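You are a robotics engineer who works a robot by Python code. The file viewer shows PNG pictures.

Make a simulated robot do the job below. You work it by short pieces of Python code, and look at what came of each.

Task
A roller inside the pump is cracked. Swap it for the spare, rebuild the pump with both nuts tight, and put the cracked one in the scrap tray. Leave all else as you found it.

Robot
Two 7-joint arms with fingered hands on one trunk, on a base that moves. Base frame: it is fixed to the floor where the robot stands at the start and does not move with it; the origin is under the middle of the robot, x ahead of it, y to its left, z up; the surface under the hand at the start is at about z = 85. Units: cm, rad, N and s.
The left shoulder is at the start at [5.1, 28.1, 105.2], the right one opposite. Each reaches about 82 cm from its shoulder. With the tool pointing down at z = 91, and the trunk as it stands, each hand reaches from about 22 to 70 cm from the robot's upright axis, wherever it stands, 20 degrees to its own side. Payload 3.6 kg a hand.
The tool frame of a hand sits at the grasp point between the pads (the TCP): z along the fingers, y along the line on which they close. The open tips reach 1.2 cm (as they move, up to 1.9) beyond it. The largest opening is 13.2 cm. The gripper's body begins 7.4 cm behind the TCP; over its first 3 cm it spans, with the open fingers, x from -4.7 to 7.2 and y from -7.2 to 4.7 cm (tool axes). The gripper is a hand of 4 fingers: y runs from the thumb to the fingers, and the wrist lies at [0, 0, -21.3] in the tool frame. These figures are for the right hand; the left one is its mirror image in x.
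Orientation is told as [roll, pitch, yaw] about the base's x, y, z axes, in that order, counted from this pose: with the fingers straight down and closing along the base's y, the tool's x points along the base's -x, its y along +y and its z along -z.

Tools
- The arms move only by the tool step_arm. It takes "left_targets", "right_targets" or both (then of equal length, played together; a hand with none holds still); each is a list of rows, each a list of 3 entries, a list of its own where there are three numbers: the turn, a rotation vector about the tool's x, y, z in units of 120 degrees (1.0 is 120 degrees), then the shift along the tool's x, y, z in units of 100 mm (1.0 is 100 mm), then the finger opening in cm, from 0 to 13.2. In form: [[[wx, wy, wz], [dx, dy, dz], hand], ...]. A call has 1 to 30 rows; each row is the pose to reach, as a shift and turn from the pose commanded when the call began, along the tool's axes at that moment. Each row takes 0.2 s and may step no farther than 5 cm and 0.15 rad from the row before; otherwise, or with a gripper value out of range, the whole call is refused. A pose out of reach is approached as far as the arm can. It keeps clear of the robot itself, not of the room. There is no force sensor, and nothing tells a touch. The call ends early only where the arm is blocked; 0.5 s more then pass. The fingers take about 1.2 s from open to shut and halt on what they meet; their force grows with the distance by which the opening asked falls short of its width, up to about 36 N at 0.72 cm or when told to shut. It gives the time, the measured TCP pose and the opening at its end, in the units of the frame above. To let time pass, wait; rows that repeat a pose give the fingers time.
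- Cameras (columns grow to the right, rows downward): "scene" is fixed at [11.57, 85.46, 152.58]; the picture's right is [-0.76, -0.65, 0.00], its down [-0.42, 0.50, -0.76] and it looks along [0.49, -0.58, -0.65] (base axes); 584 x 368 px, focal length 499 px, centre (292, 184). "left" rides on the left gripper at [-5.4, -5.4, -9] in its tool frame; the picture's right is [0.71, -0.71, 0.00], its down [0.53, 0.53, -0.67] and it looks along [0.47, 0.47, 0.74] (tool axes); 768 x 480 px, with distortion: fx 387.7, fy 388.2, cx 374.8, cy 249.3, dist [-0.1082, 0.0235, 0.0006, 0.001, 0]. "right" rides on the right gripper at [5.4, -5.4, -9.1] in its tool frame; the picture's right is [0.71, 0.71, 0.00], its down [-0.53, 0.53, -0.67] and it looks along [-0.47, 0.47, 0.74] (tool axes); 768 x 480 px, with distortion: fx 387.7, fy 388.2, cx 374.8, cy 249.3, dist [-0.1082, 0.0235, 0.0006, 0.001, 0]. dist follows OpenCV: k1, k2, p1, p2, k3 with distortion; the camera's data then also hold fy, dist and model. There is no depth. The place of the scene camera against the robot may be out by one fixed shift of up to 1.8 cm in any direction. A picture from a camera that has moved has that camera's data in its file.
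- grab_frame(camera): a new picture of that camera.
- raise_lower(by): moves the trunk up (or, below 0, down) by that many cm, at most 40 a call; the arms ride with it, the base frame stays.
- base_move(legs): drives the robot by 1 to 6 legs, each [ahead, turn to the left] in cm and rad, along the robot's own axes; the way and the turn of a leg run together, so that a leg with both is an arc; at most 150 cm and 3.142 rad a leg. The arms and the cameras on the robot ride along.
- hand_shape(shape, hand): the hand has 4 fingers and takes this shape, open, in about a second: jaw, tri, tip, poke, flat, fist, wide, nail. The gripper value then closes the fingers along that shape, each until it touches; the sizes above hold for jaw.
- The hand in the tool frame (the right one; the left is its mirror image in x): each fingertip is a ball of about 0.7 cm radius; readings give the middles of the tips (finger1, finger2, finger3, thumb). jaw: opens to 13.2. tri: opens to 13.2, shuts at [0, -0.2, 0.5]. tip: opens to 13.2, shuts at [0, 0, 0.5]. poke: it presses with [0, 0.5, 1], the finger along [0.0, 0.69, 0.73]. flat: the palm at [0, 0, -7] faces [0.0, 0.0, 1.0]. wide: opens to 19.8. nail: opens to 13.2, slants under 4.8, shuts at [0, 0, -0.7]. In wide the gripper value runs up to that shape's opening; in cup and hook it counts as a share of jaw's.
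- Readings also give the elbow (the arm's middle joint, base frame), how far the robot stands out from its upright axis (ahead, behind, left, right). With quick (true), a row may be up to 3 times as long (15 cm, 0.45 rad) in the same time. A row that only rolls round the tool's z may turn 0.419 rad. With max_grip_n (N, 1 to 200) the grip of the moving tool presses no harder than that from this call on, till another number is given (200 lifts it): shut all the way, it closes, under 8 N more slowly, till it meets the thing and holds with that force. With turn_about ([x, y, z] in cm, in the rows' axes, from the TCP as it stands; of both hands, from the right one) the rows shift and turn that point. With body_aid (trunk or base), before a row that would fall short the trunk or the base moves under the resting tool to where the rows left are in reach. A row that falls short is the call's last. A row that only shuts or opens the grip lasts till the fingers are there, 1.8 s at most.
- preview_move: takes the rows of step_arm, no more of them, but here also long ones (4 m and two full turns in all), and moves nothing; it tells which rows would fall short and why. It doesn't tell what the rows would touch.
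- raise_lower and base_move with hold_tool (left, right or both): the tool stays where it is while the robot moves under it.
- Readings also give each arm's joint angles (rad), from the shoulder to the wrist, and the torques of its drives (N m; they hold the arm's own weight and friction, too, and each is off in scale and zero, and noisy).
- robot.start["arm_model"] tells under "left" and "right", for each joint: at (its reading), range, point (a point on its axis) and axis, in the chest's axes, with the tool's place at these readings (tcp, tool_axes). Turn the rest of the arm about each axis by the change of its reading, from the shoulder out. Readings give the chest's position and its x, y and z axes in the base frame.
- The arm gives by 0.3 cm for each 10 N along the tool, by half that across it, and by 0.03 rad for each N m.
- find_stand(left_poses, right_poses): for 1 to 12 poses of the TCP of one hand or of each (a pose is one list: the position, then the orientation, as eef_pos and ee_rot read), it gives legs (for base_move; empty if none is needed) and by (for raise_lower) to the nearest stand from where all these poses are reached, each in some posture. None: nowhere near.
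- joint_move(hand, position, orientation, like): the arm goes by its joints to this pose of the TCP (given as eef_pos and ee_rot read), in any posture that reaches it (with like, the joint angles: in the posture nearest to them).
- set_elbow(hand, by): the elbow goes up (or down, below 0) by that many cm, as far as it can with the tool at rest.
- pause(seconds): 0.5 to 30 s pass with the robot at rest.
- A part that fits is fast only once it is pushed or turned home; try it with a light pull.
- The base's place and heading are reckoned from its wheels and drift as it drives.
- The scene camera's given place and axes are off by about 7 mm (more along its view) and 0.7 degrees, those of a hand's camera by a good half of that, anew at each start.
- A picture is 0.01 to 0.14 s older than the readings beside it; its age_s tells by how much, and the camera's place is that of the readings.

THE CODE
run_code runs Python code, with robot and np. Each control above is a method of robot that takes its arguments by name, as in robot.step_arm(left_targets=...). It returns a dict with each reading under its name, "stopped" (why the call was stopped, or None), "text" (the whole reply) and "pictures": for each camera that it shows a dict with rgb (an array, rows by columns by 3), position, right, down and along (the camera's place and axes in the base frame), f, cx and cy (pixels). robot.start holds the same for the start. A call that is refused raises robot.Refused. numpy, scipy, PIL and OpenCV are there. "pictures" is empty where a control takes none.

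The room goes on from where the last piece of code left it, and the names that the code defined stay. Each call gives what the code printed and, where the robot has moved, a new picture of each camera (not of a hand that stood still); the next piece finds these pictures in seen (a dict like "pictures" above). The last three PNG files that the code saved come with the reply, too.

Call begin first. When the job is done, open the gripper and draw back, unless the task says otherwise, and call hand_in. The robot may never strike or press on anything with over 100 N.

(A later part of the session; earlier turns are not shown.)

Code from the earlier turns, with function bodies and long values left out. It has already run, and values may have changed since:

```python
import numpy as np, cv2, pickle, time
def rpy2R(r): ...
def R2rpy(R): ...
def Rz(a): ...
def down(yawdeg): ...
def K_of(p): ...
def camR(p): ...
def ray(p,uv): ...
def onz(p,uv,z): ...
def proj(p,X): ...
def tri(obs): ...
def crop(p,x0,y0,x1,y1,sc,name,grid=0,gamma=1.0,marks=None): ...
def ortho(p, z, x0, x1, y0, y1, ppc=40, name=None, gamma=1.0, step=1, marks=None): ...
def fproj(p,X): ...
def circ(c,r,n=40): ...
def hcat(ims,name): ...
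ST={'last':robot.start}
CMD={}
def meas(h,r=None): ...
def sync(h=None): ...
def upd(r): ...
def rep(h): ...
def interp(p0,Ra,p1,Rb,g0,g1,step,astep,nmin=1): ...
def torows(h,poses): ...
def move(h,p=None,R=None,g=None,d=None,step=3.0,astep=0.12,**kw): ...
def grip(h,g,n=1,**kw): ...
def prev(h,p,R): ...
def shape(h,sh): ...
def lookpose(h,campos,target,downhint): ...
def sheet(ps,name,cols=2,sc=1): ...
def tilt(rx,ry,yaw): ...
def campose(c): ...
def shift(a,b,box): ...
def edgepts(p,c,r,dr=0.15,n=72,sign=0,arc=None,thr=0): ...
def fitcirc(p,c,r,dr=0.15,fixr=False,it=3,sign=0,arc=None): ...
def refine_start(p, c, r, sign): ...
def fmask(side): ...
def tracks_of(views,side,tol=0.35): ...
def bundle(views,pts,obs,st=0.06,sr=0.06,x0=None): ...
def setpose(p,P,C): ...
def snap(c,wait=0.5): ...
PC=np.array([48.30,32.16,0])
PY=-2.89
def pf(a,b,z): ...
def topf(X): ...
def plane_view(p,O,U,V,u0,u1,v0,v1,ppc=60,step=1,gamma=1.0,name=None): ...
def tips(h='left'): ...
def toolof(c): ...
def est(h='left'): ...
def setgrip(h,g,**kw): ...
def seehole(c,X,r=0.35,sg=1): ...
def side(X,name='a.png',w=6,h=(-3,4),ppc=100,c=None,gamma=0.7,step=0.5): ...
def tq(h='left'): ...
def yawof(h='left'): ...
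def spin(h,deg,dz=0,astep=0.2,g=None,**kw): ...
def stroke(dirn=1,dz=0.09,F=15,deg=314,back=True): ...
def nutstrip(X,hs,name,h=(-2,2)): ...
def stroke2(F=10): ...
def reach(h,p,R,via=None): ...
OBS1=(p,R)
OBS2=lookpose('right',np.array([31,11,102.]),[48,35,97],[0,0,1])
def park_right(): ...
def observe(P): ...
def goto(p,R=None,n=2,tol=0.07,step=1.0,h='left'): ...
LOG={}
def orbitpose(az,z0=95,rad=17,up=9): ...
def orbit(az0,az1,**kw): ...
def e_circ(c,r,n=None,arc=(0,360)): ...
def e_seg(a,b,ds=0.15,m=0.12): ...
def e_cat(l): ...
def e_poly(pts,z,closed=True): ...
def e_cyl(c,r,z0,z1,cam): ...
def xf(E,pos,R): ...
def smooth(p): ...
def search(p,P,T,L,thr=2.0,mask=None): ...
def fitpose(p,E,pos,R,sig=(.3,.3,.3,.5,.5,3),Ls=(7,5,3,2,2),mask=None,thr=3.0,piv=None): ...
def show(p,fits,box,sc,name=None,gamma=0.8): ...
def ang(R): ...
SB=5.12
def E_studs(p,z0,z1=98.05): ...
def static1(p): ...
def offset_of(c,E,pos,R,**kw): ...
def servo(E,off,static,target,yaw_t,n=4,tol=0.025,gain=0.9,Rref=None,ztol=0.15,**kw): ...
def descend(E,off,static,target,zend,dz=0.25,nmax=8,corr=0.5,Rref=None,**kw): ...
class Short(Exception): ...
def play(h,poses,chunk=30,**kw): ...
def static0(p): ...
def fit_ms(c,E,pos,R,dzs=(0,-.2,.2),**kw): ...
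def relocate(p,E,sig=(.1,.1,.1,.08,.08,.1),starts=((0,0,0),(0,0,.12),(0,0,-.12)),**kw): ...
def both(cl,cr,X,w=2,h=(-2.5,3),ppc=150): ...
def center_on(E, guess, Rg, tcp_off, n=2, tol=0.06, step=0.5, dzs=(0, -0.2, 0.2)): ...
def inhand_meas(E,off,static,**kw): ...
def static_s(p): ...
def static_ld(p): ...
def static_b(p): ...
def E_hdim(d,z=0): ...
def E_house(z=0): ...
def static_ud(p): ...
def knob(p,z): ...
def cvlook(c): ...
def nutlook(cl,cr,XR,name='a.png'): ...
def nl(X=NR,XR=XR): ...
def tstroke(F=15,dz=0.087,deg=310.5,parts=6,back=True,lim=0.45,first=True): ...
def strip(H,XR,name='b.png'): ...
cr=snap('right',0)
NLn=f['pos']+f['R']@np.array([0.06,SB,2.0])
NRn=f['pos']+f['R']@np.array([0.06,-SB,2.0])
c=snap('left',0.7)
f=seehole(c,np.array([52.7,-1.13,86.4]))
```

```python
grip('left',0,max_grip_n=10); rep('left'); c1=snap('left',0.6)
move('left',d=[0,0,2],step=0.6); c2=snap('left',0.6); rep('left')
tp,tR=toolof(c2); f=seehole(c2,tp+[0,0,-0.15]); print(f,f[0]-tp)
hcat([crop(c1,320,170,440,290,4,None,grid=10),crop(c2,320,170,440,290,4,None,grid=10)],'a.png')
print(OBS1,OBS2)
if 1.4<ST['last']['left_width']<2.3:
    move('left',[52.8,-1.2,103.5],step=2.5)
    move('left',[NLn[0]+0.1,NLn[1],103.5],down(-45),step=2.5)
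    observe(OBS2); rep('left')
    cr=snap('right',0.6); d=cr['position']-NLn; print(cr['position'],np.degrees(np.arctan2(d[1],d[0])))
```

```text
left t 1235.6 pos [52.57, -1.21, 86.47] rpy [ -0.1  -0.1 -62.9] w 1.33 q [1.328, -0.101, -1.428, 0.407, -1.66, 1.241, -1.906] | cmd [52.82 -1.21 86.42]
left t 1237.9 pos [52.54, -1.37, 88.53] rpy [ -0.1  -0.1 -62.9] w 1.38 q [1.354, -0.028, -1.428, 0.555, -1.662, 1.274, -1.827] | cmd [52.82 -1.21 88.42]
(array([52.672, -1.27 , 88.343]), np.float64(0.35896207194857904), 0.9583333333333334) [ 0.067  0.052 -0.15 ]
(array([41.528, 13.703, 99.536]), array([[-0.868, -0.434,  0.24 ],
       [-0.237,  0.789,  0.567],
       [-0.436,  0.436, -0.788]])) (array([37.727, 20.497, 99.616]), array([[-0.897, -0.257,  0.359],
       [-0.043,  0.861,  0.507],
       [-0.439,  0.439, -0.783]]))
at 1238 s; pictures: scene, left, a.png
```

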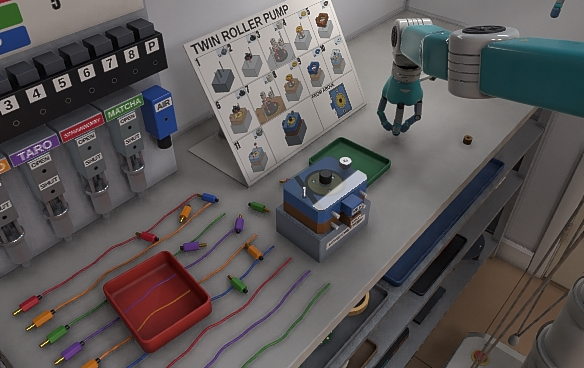

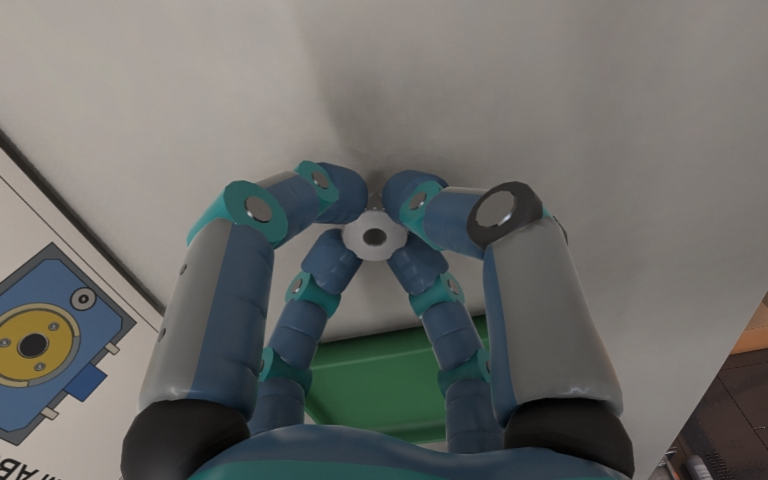

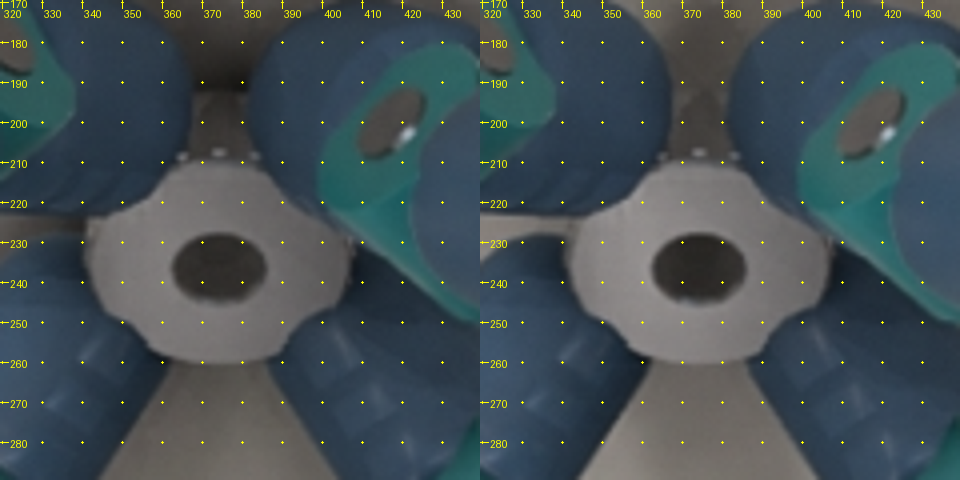

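```python
move('left',[52.8,-1.2,103.5],step=2.5)
move('left',[NLn[0]+0.1,NLn[1],103.5],down(-45),step=2.5)
observe(OBS2); rep('left')
cr=snap('right',0.6); d=cr['position']-NLn; az_=np.degrees(np.arctan2(d[1],d[0]))%360; print(cr['position'],az_, 'gap yaw',az_-270-45+270)
```

```text
left t 1247.9 pos [48.35, 37.22, 103.63] rpy [ -0.1   0.  -45. ] w 1.36 q [1.234, 1.237, -1.248, 1.632, -1.529, 1.442, -1.709] | cmd [ 48.62  37.19 103.5 ]
[ 30.9   10.81 102.21] 236.2631249249485 gap yaw 191.2631249249485
at 1249 s; pictures: scene, right, left
```

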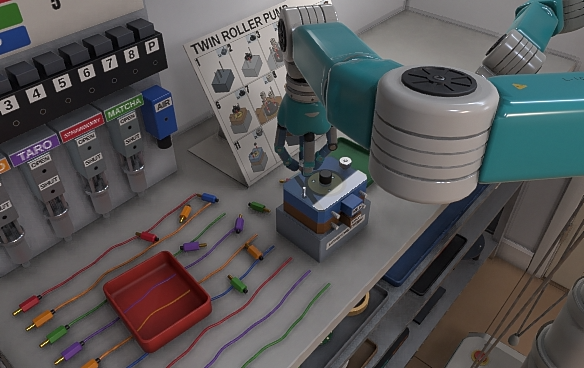

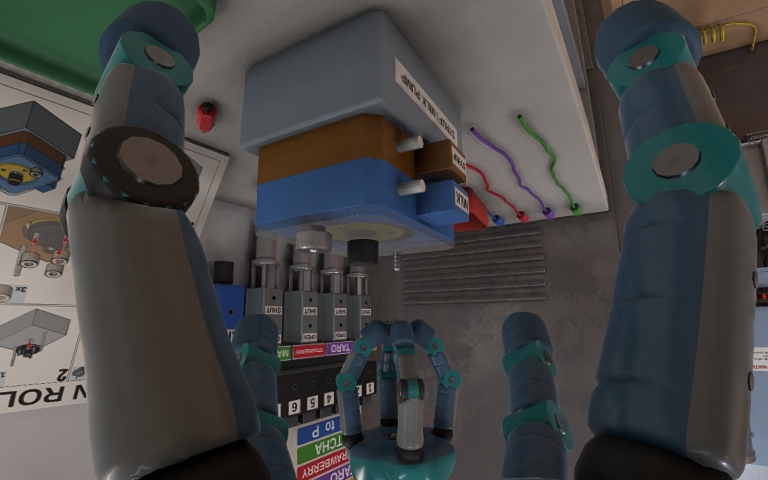

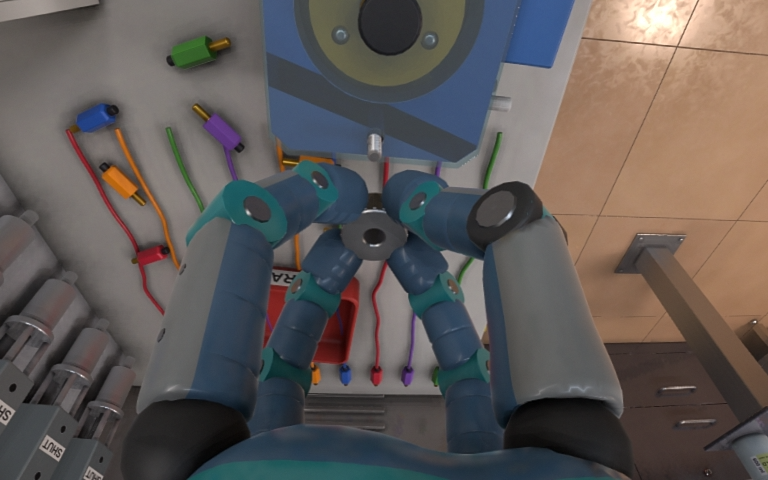

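```python
spin('left',191.3+45,astep=0.25)
c=goto([NLn[0]+0.05,NLn[1]+0.03,100.4],tol=0.07)
XL=np.array([NLn[0]-0.65,NLn[1]+0.4,98.3])
c,cr=nl(NLn,XL)
```

```text
goto err [-0.03  0.02 -0.04] rot [-0.14  0.07  0.05]
left t 1258.2 pos [48.55, 37.22, 100.45] rpy [   0.2   -0.2 -168.6] w 1.38 q [1.161, 1.203, -1.232, 1.606, -1.581, 1.401, 2.41] | cmd [ 48.66  37.25 100.38]
[12.73  5.93  6.08 -0.17  0.08  0.06  0.08]
[ 48.66  37.1  100.3 ] [ 0.02 -0.08 -0.15] 0.36 0.89
[[374.3, 177.7], [374.2, 187.1], [374.2, 199.7]]
at 1258 s; pictures: scene, left, a.png
```

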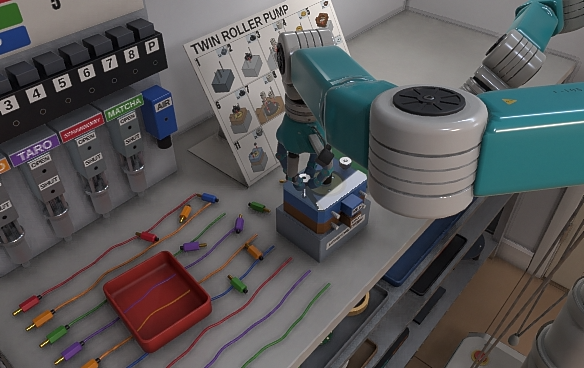

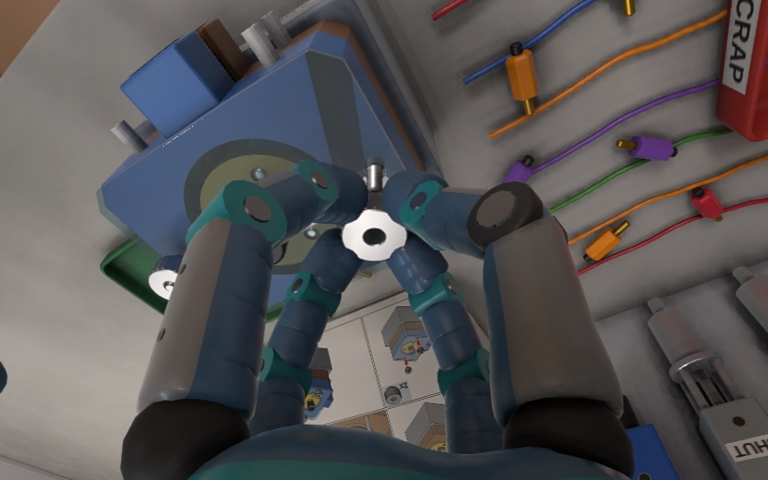

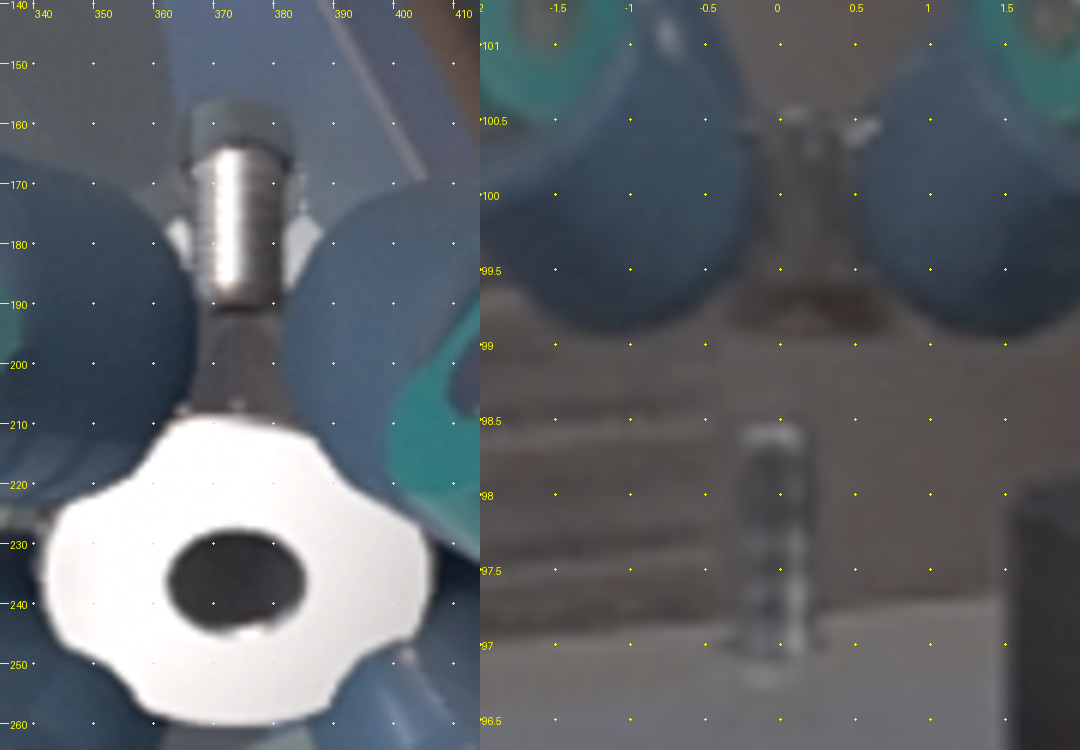

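```python
move('left',d=[-0.17,0.11,-0.3],step=0.15)
c,cr=nl(NLn,XL)
```

```text
left t 1259.9 pos [48.37, 37.37, 100.22] rpy [   0.2   -0.2 -168.6] w 1.41 q [1.154, 1.206, -1.232, 1.613, -1.585, 1.395, 2.412] | cmd [ 48.49  37.36 100.08]
[12.58  6.22  6.16 -0.14  0.05  0.03  0.06]
[ 48.54  37.23 100.07] [ 0.03 -0.09 -0.15] 0.36 0.86
[[374.2, 181.3], [374.1, 190.9], [374.1, 203.8]]
at 1260 s; pictures: scene, a.png
```

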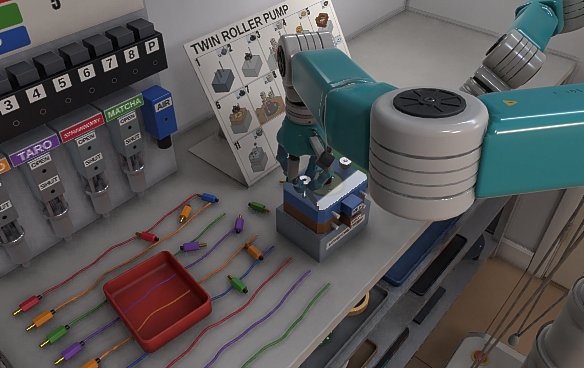

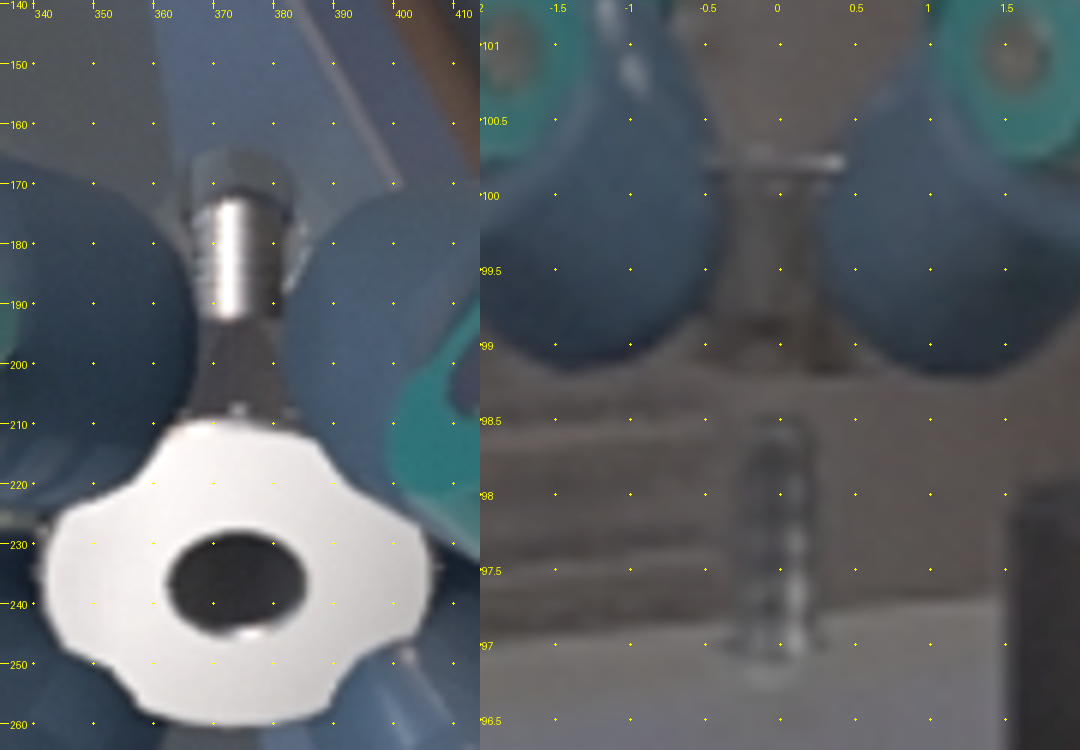

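```python
move('left',d=[0,0,-0.25],step=0.1); rep('left'); print(tq())
move('left',d=[0,0,-0.3],step=0.1)
c,cr=nl(NLn,XL)
```

```text
left t 1261.0 pos [48.42, 37.29, 99.98] rpy [   0.2   -0.2 -168.6] w 1.4 q [1.15, 1.204, -1.234, 1.613, -1.588, 1.391, 2.414] | cmd [48.49 37.36 99.83]
[12.44  5.97  6.23  0.16  0.06  0.08  0.04]
left t 1262.7 pos [48.4, 37.26, 99.61] rpy [   0.2   -0.1 -168.6] w 1.37 q [1.145, 1.204, -1.236, 1.614, -1.592, 1.386, 2.414] | cmd [48.49 37.36 99.53]
[12.05  6.35  5.82  0.16  0.21  0.09  0.08]
[48.38 37.34 99.6 ] [ 0.04 -0.1  -0.15] 0.36 0.9
[[374.1, 188.6], [374.0, 198.7], [373.9, 212.3]]
at 1263 s; pictures: scene, left, a.png
```

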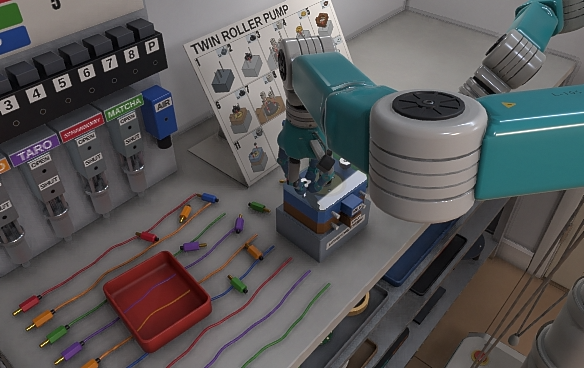

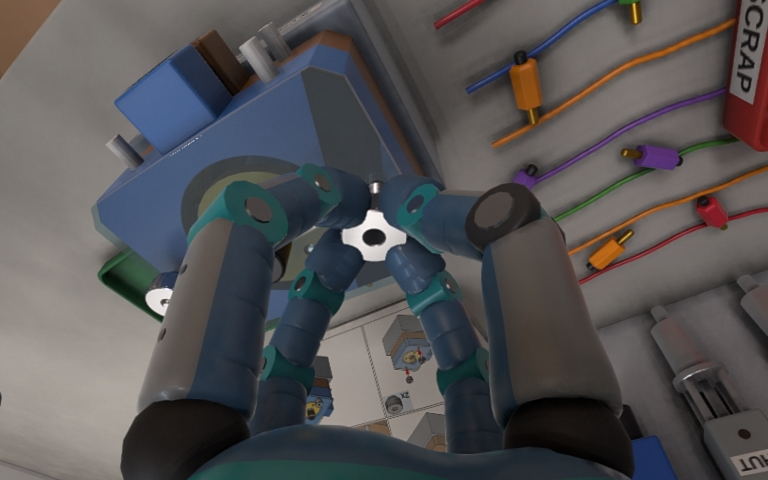

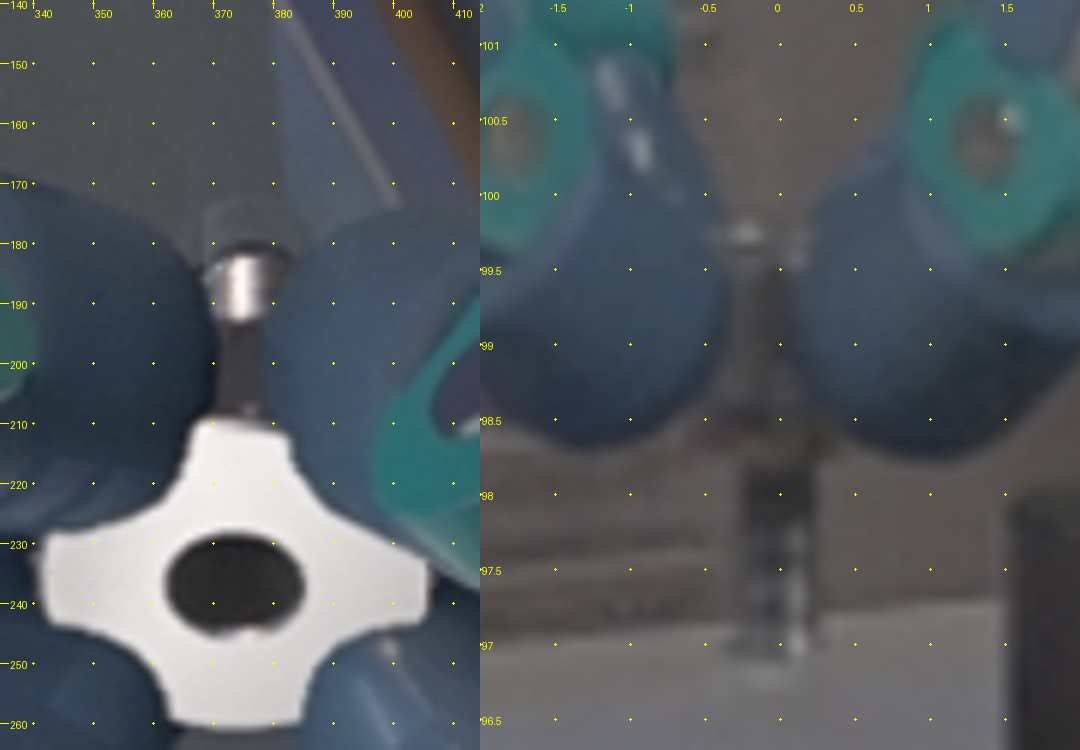

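```python
print(tips())
move('left',d=[0.06,-0.01,-0.3],step=0.1); rep('left'); print(tq())
move('left',d=[0,0,-0.3],step=0.1)
c,cr=nl(NLn,XL)
```

```text
[[-1.18  0.03  0.4 ]
 [-0.08  1.22  0.55]
 [ 1.29 -0.02  0.43]
 [ 0.01 -1.05  0.41]]
left t 1263.6 pos [48.32, 37.39, 99.47] rpy [   0.2   -0.2 -168.6] w 1.37 q [1.141, 1.201, -1.237, 1.609, -1.595, 1.382, 2.412] | cmd [48.55 37.35 99.23]
[12.58  5.99  6.1  -0.16 -0.01  0.03  0.14]
left t 1265.1 pos [48.36, 37.3, 99.0] rpy [   0.3   -0.2 -168.6] w 1.36 q [1.136, 1.201, -1.239, 1.607, -1.599, 1.375, 2.41] | cmd [48.55 37.35 98.93]
[11.84  6.37  5.72 -0.2   0.03  0.33  0.06]
[48.56 37.32 98.97] [ 0.07 -0.11 -0.15] 0.36 0.9
[[374.3, 199.2], [374.2, 210.1], [374.1, 224.8]]
at 1265 s; pictures: scene, left, a.png
```

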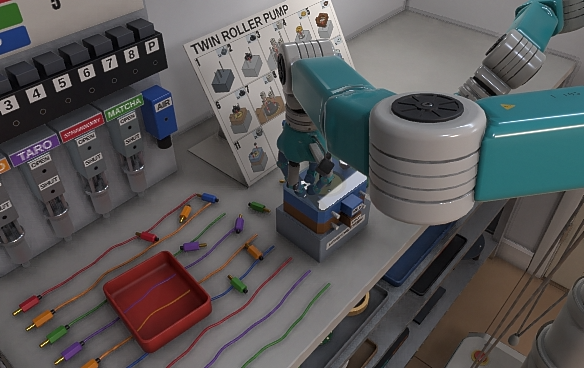

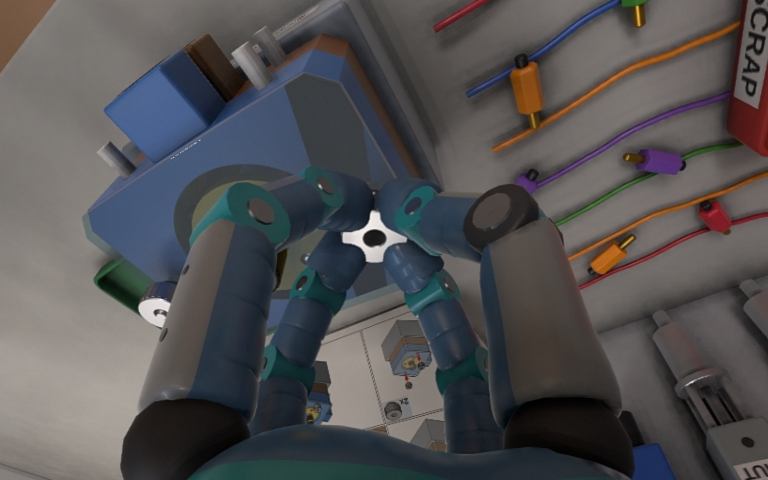

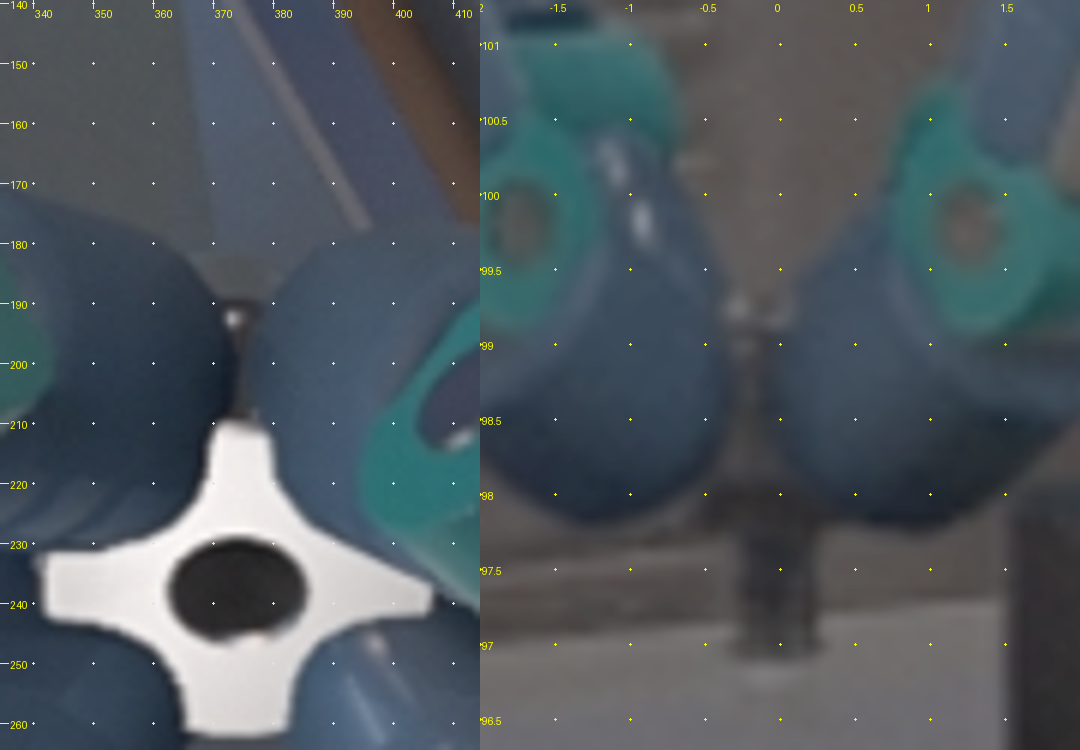

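```python
move('left',d=[0.03,-0.02,-0.3],step=0.1); rep('left'); print(tq())
grip('left',3.2); 
c,cr=nl(NLn,XL)
```

```text
left t 1266.0 pos [48.43, 37.33, 98.76] rpy [   0.2   -0.2 -168.6] w 1.36 q [1.133, 1.194, -1.241, 1.604, -1.604, 1.37, 2.412] | cmd [48.58 37.33 98.63]
[12.06  6.05  5.9  -0.26  0.1  -0.02  0.08]
left t 1267.8 pos [48.46, 37.29, 98.75] rpy [   0.2   -0.2 -168.6] w 3.19 q [1.133, 1.192, -1.241, 1.604, -1.604, 1.37, 2.412] | cmd [48.58 37.33 98.63]
[12.43  6.63  5.86 -0.15  0.07  0.06  0.06]
[48.39 37.3  98.6 ] [-0.03  0.02 -0.15] 0.36 0.86
[[375.9, 201.5], [375.9, 212.9], [375.9, 228.1]]
at 1268 s; pictures: scene, left, a.png
```

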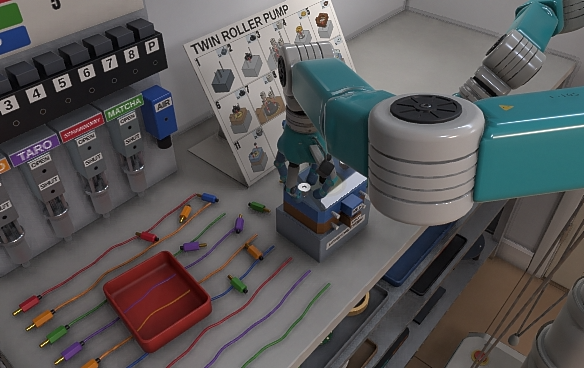

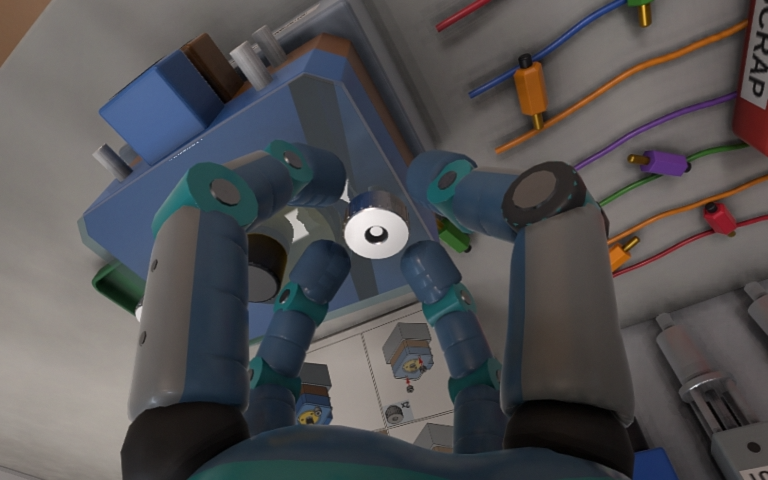

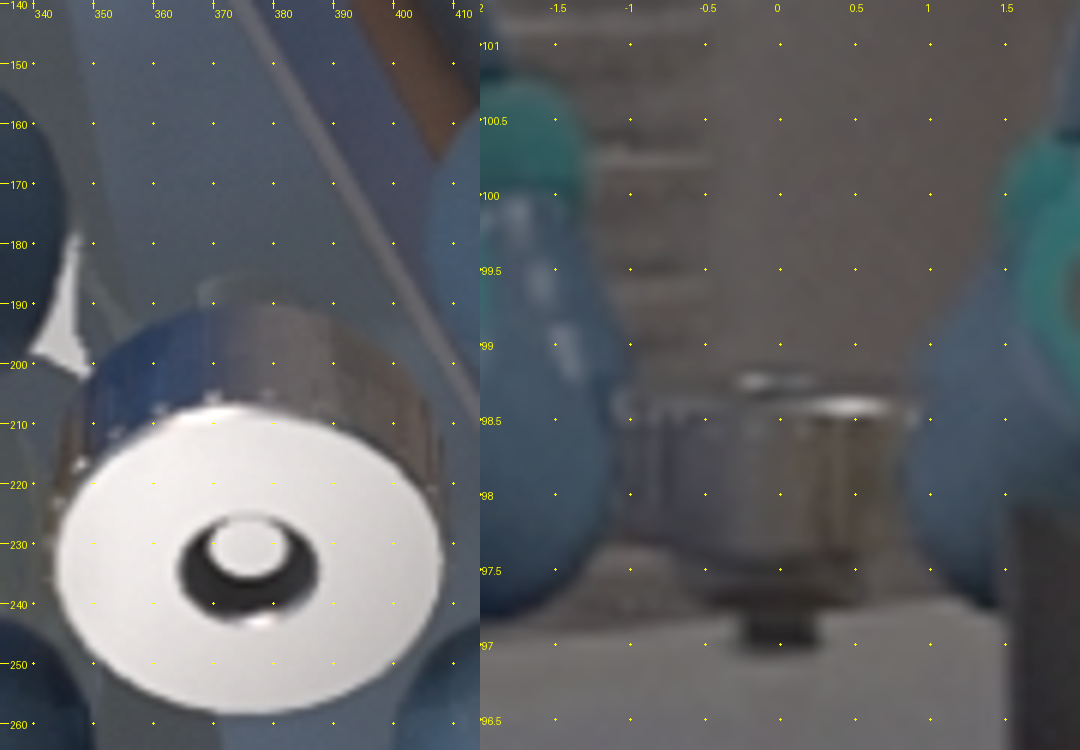

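```python
move('left',d=[0,0,-0.08],step=0.1)
H2=[]
grip('left',0,max_grip_n=15); move('left',d=[0,0,-0.05],step=0.1)
H2.append(tstroke(F=15,deg=300,parts=4,dz=0.06,first=False))
c,cr=nl(NLn,XL)
```

```text
w 1.67 [(0.09, -0.2, 98.46, 1.6), (0.04, -0.4, 98.49, 1.6), (0.04, -0.3, 98.56, 1.62), (0.0, -0.2, 98.53, 1.58)] cmd [48.58 37.33 98.44]
left t 1284.1 pos [48.58, 37.2, 98.58] rpy [   0.2   -0.2 -169. ] w 3.22 q [1.033, 1.154, -1.098, 1.59, -1.674, 1.44, 2.398] | cmd [48.58 37.33 98.44]
[12.56  7.06  5.87  0.29  0.1   0.03  0.01]
[48.61 37.32 98.38] [-0.03  0.08 -0.15] 0.37 0.88
[[377.5, 204.3], [377.5, 216.0], [377.5, 231.7]]
at 1284 s; pictures: scene, a.png
```

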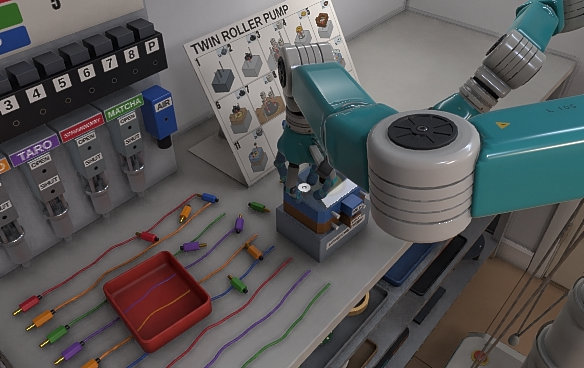

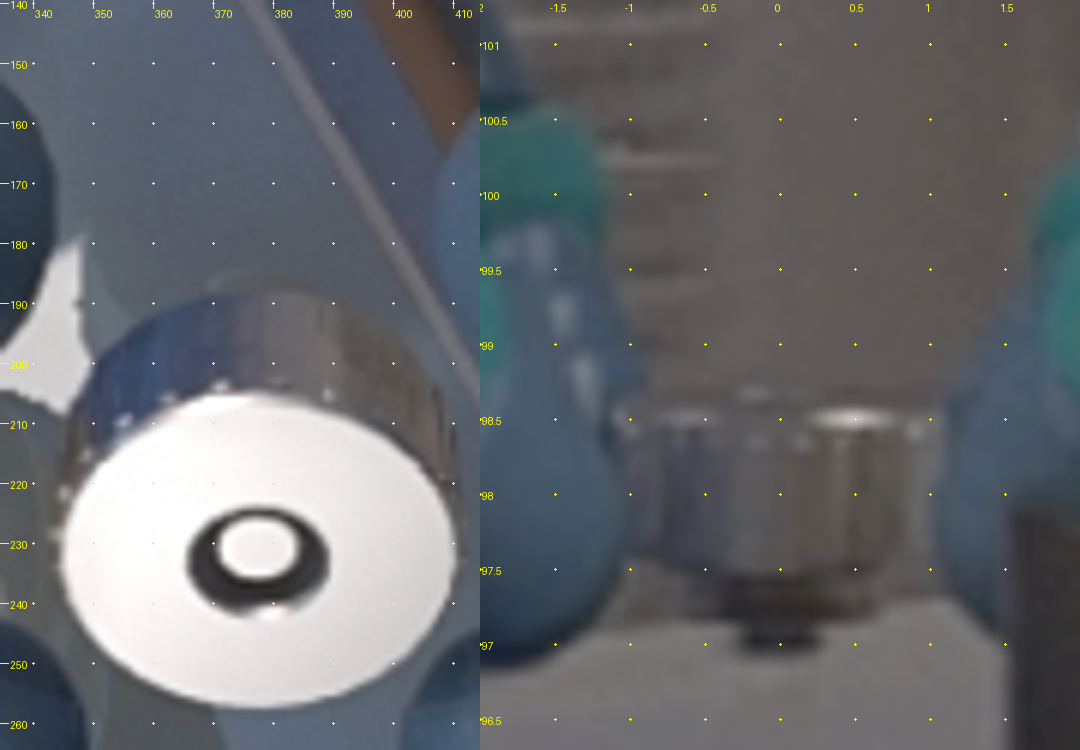

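```python
print([ (k,v) for k,v in ST['last'].items() if 'elbow' in k])
H2.append(tstroke(F=15,deg=300,parts=4,dz=0.083,lim=0.25))
H2.append(tstroke(F=15,deg=300,parts=6,dz=0.083,lim=0.25))
c,cr=nl(NLn,XL)
print([ (k,v) for k,v in ST['last'].items() if 'elbow' in k])
```

```text
[('left_elbow', [24.06, 51.77, 124.11]), ('right_elbow', [32.12, -19.25, 116.54])]
w 1.76 [(-0.01, -0.4, 98.34, 1.73), (0.01, -0.1, 98.41, 1.72), (0.0, -0.0, 98.38, 1.74), (0.09, -0.3, 98.36, 1.75)] cmd [48.58 37.33 98.36]
w 1.87 [(0.0, -0.1, 98.31, 1.83), (0.02, -0.1, 98.28, 1.82), (0.02, -0.4, 98.29, 1.81), (0.07, -0.5, 98.27, 1.84), (0.02, -0.3, 98.31, 1.82), (-0.04, -0.0, 98.28, 1.82)] cmd [48.58 37.33 98.27]
left t 1317.7 pos [48.3, 37.35, 98.39] rpy [  -0.1   -0.1 -168.7] w 3.31 q [1.093, 1.187, -1.147, 1.609, -1.63, 1.435, 2.409] | cmd [48.58 37.33 98.27]
[12.5   6.63  5.98  0.08  0.08  0.08 -0.01]
[48.53 37.3  98.19] [ 0.03 -0.15 -0.15] 0.36 0.92
[[372.4, 212.0], [372.3, 224.0], [372.2, 240.0]]
[('left_elbow', [23.74, 52.18, 123.83]), ('right_elbow', [32.22, -19.28, 115.16])]
at 1318 s; pictures: scene, a.png
```

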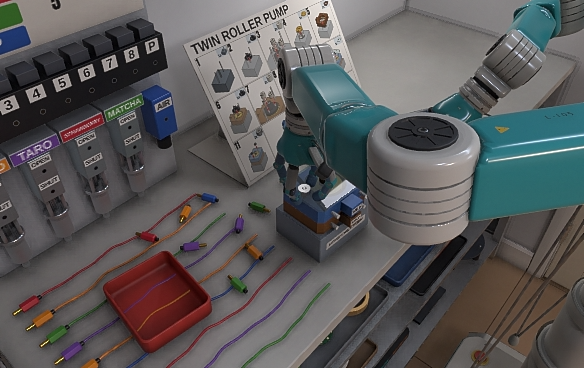

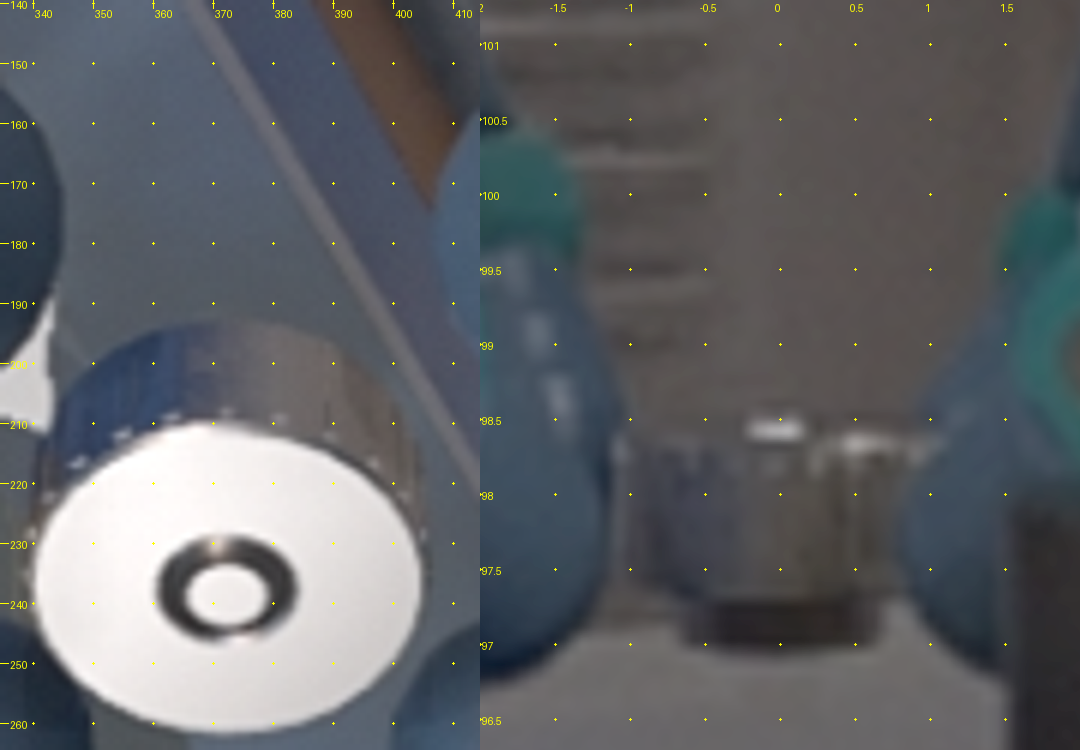

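```python
move('left',d=[0.02,-0.06,0],step=0.1)
H2.append(tstroke(F=20,deg=300,dz=0.04,parts=14,lim=0.3,back=False))
c,cr=nl(NLn,XL)
```

```text
w 1.62 [(0.05, -0.2, 98.32, 1.62), (0.13, -0.2, 98.29, 1.74), (0.08, -0.4, 98.27, 1.7), (0.04, 0.1, 98.29, 1.7), (0.01, -0.1, 98.34, 1.7), (0.04, -0.1, 98.33, 1.7), (0.01, 0.1, 98.35, 1.65), (0.06, -0.3, 98.32, 1.66), (0.01, -0.1, 98.32, 1.66), (0.0, -0.3, 98.32, 1.66), (0.07, 0.2, 98.33, 1.65), (-0.07, -0.3, 98.33, 1.65), (0.0, 0.3, 98.22, 1.65), (-0.07, 0.0, 98.22, 1.65)] cmd [48.6  37.27 98.23]
left t 1334.9 pos [48.62, 37.32, 98.36] rpy [   0.1   -0.2 -108.8] w 3.24 q [1.161, 1.206, -1.241, 1.611, -1.581, 1.389, -2.827] | cmd [48.6  37.27 98.23]
[12.42  6.36  6.21 -0.32  0.12  0.09  0.03]
[48.45 37.2  98.29] [-0.13 -0.04 -0.15] 0.36 0.82
[[376.7, 204.6], [376.6, 216.3], [376.5, 232.1]]
at 1335 s; pictures: scene, left, a.png
```

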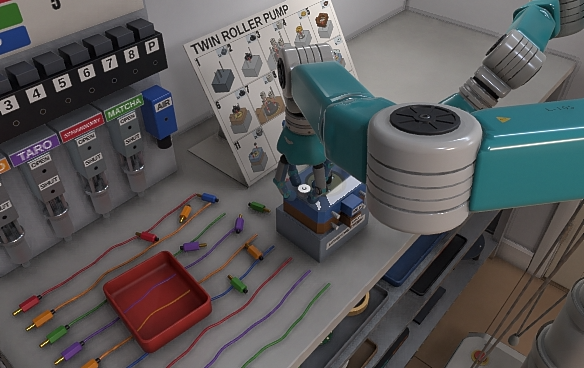

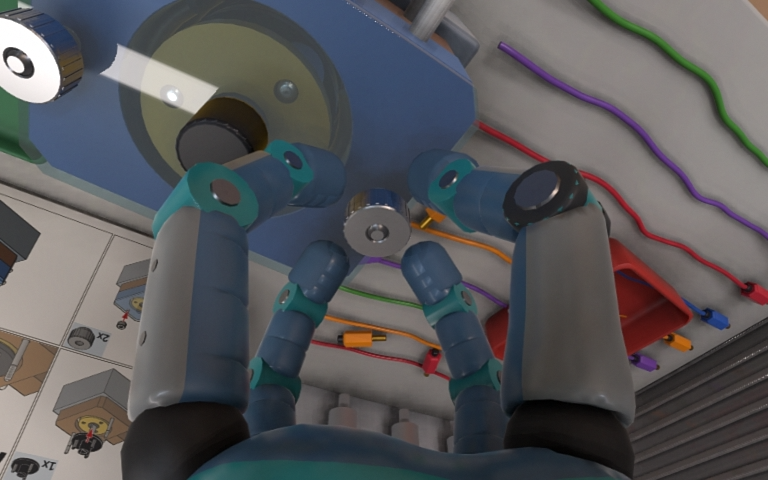

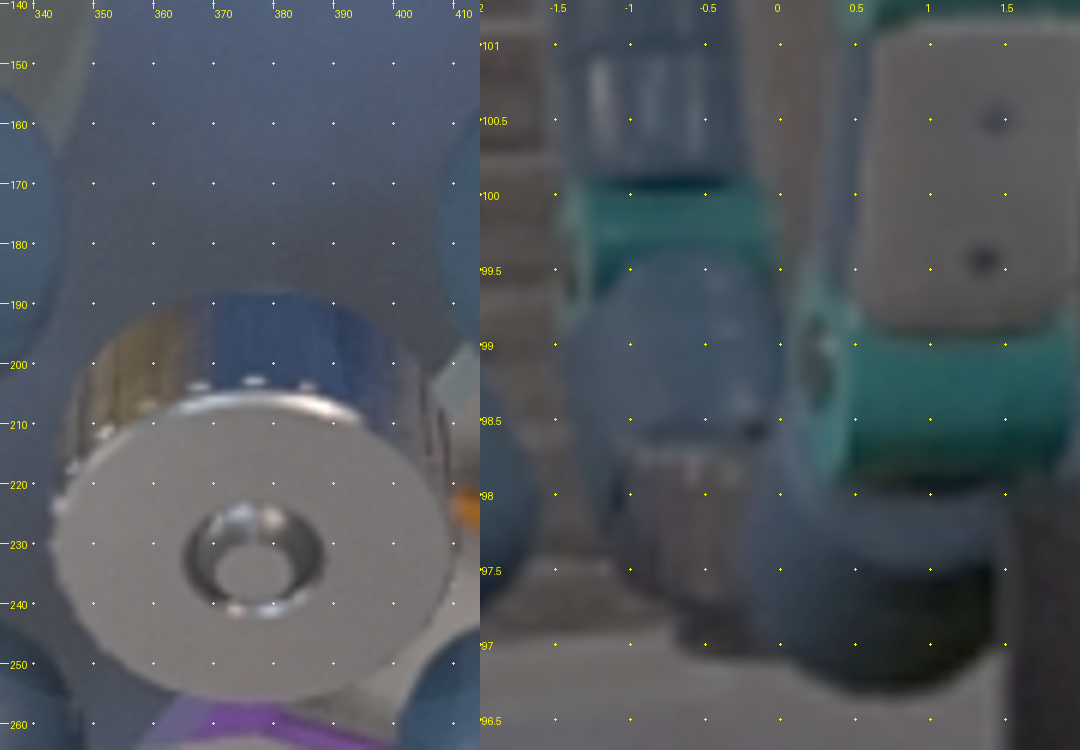

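```python
spin('left',210,astep=0.41)
c=snap('left',0.6); tp,tR=toolof(c); f=seehole(c,tp+[0,0,-0.15]); e=f[0]-tp; print(e)
if np.hypot(e[0],e[1])>0.08: move('left',d=[e[0]*0.5,e[1]*0.5,0],step=0.1)
c0=snap('left',0.6); tp,tR=toolof(c0); f=seehole(c0,tp+[0,0,-0.15]); print(f[0]-tp)
H2.append(tstroke(F=36,dz=0.0,deg=200,parts=22,lim=0.49,back=False))
c,cr=nl(NLn,XL)
```

```text
[ 0.124  0.109 -0.15 ]
[ 0.039  0.108 -0.15 ]
w 1.83 [(0.13, -0.0, 98.41, 1.87), (-0.14, 0.2, 98.39, 1.87), (-0.15, 0.3, 98.39, 1.87), (-0.16, 0.4, 98.39, 1.87), (-0.2, 0.2, 98.39, 1.87), (-0.24, 0.6, 98.29, 1.87), (-0.19, 0.7, 98.3, 1.87), (-0.26, 0.5, 98.29, 1.87), (-0.27, 0.3, 98.29, 1.87), (-0.26, 0.7, 98.29, 1.87), (-0.3, 0.6, 98.29, 1.84), (-0.31, 0.5, 98.29, 1.84), (-0.41, 0.6, 98.28, 1.85), (-0.35, 0.9, 98.28, 1.85), (-0.49, 0.8, 98.28, 1.85), (-0.44, 1.0, 98.28, 1.85), (-0.45, 1.1, 98.28, 1.85), (-0.53, 1.0, 98.28, 1.84)] cmd [48.66 37.32 98.23]
left t 1356.3 pos [48.63, 37.37, 98.27] rpy [  0.1   0.2 -62.3] w 3.2 q [1.114, 1.194, -1.171, 1.611, -1.618, 1.428, -2.016] | cmd [48.66 37.32 98.23]
[12.05  6.25  5.94 -0.14  0.07  0.01  0.04]
[48.53 37.2  98.27] [-0.   -0.17 -0.15] 0.36 0.83
[[374.4, 204.1], [374.4, 215.9], [374.3, 231.8]]
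at 1356 s; pictures: scene, left, a.png
```

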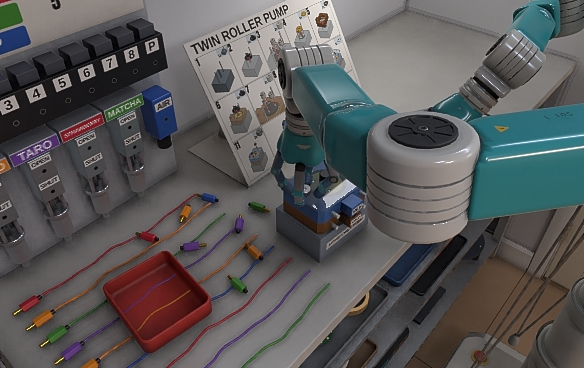

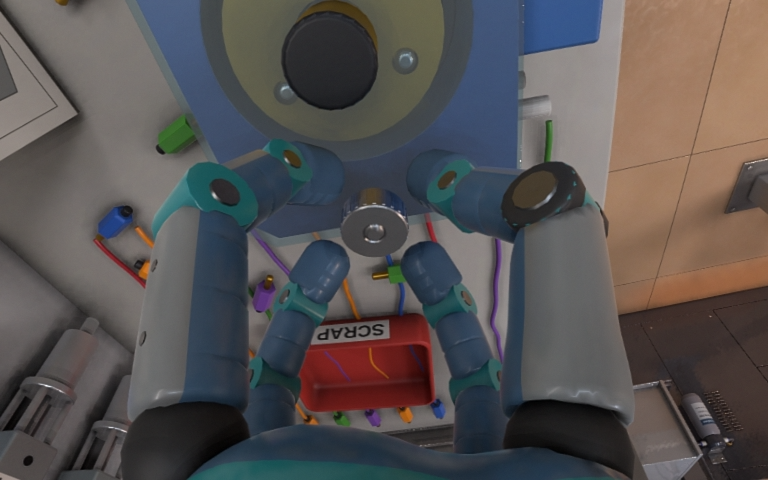

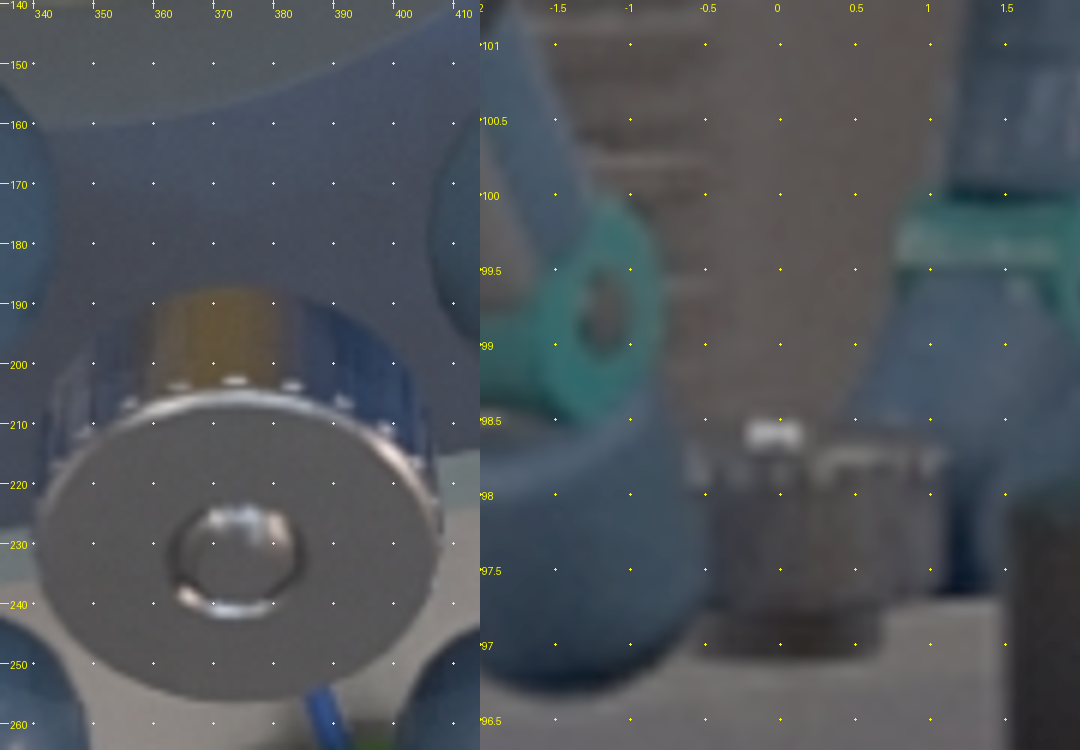

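```python
LOG['nut2_done']=c
move('left',d=[0,0,4],step=0.8)
spin('left',20.5+62.3,astep=0.3)
observe(OBS1)
move('left',[NRn[0]+0.1,NRn[1]+0.05,102.3])
move('left',[NRn[0]+0.1,NRn[1]+0.05,100.0],step=0.8)
c=snap('left',0.6); tp,tR=toolof(c); f=seehole(c,np.array([NRn[0],NRn[1],98.2])); print(f, f[0]-tp)
crop(c,320,140,440,260,6,'a.png',grid=10,marks=proj(c,f[0])); rep('left')
```

```text
(array([47.699, 26.892, 98.2  ]), np.float64(0.36513379107885663), 1.0) [-0.087 -0.099 -1.874]
left t 1363.0 pos [47.66, 27.1, 99.99] rpy [ 0.   0.2 20.2] w 3.2 q [1.194, 1.021, -1.157, 1.707, -1.649, 1.518, -0.302] | cmd [ 47.71  27.04 100.  ]
at 1363 s; pictures: scene, right, left, a.png
```

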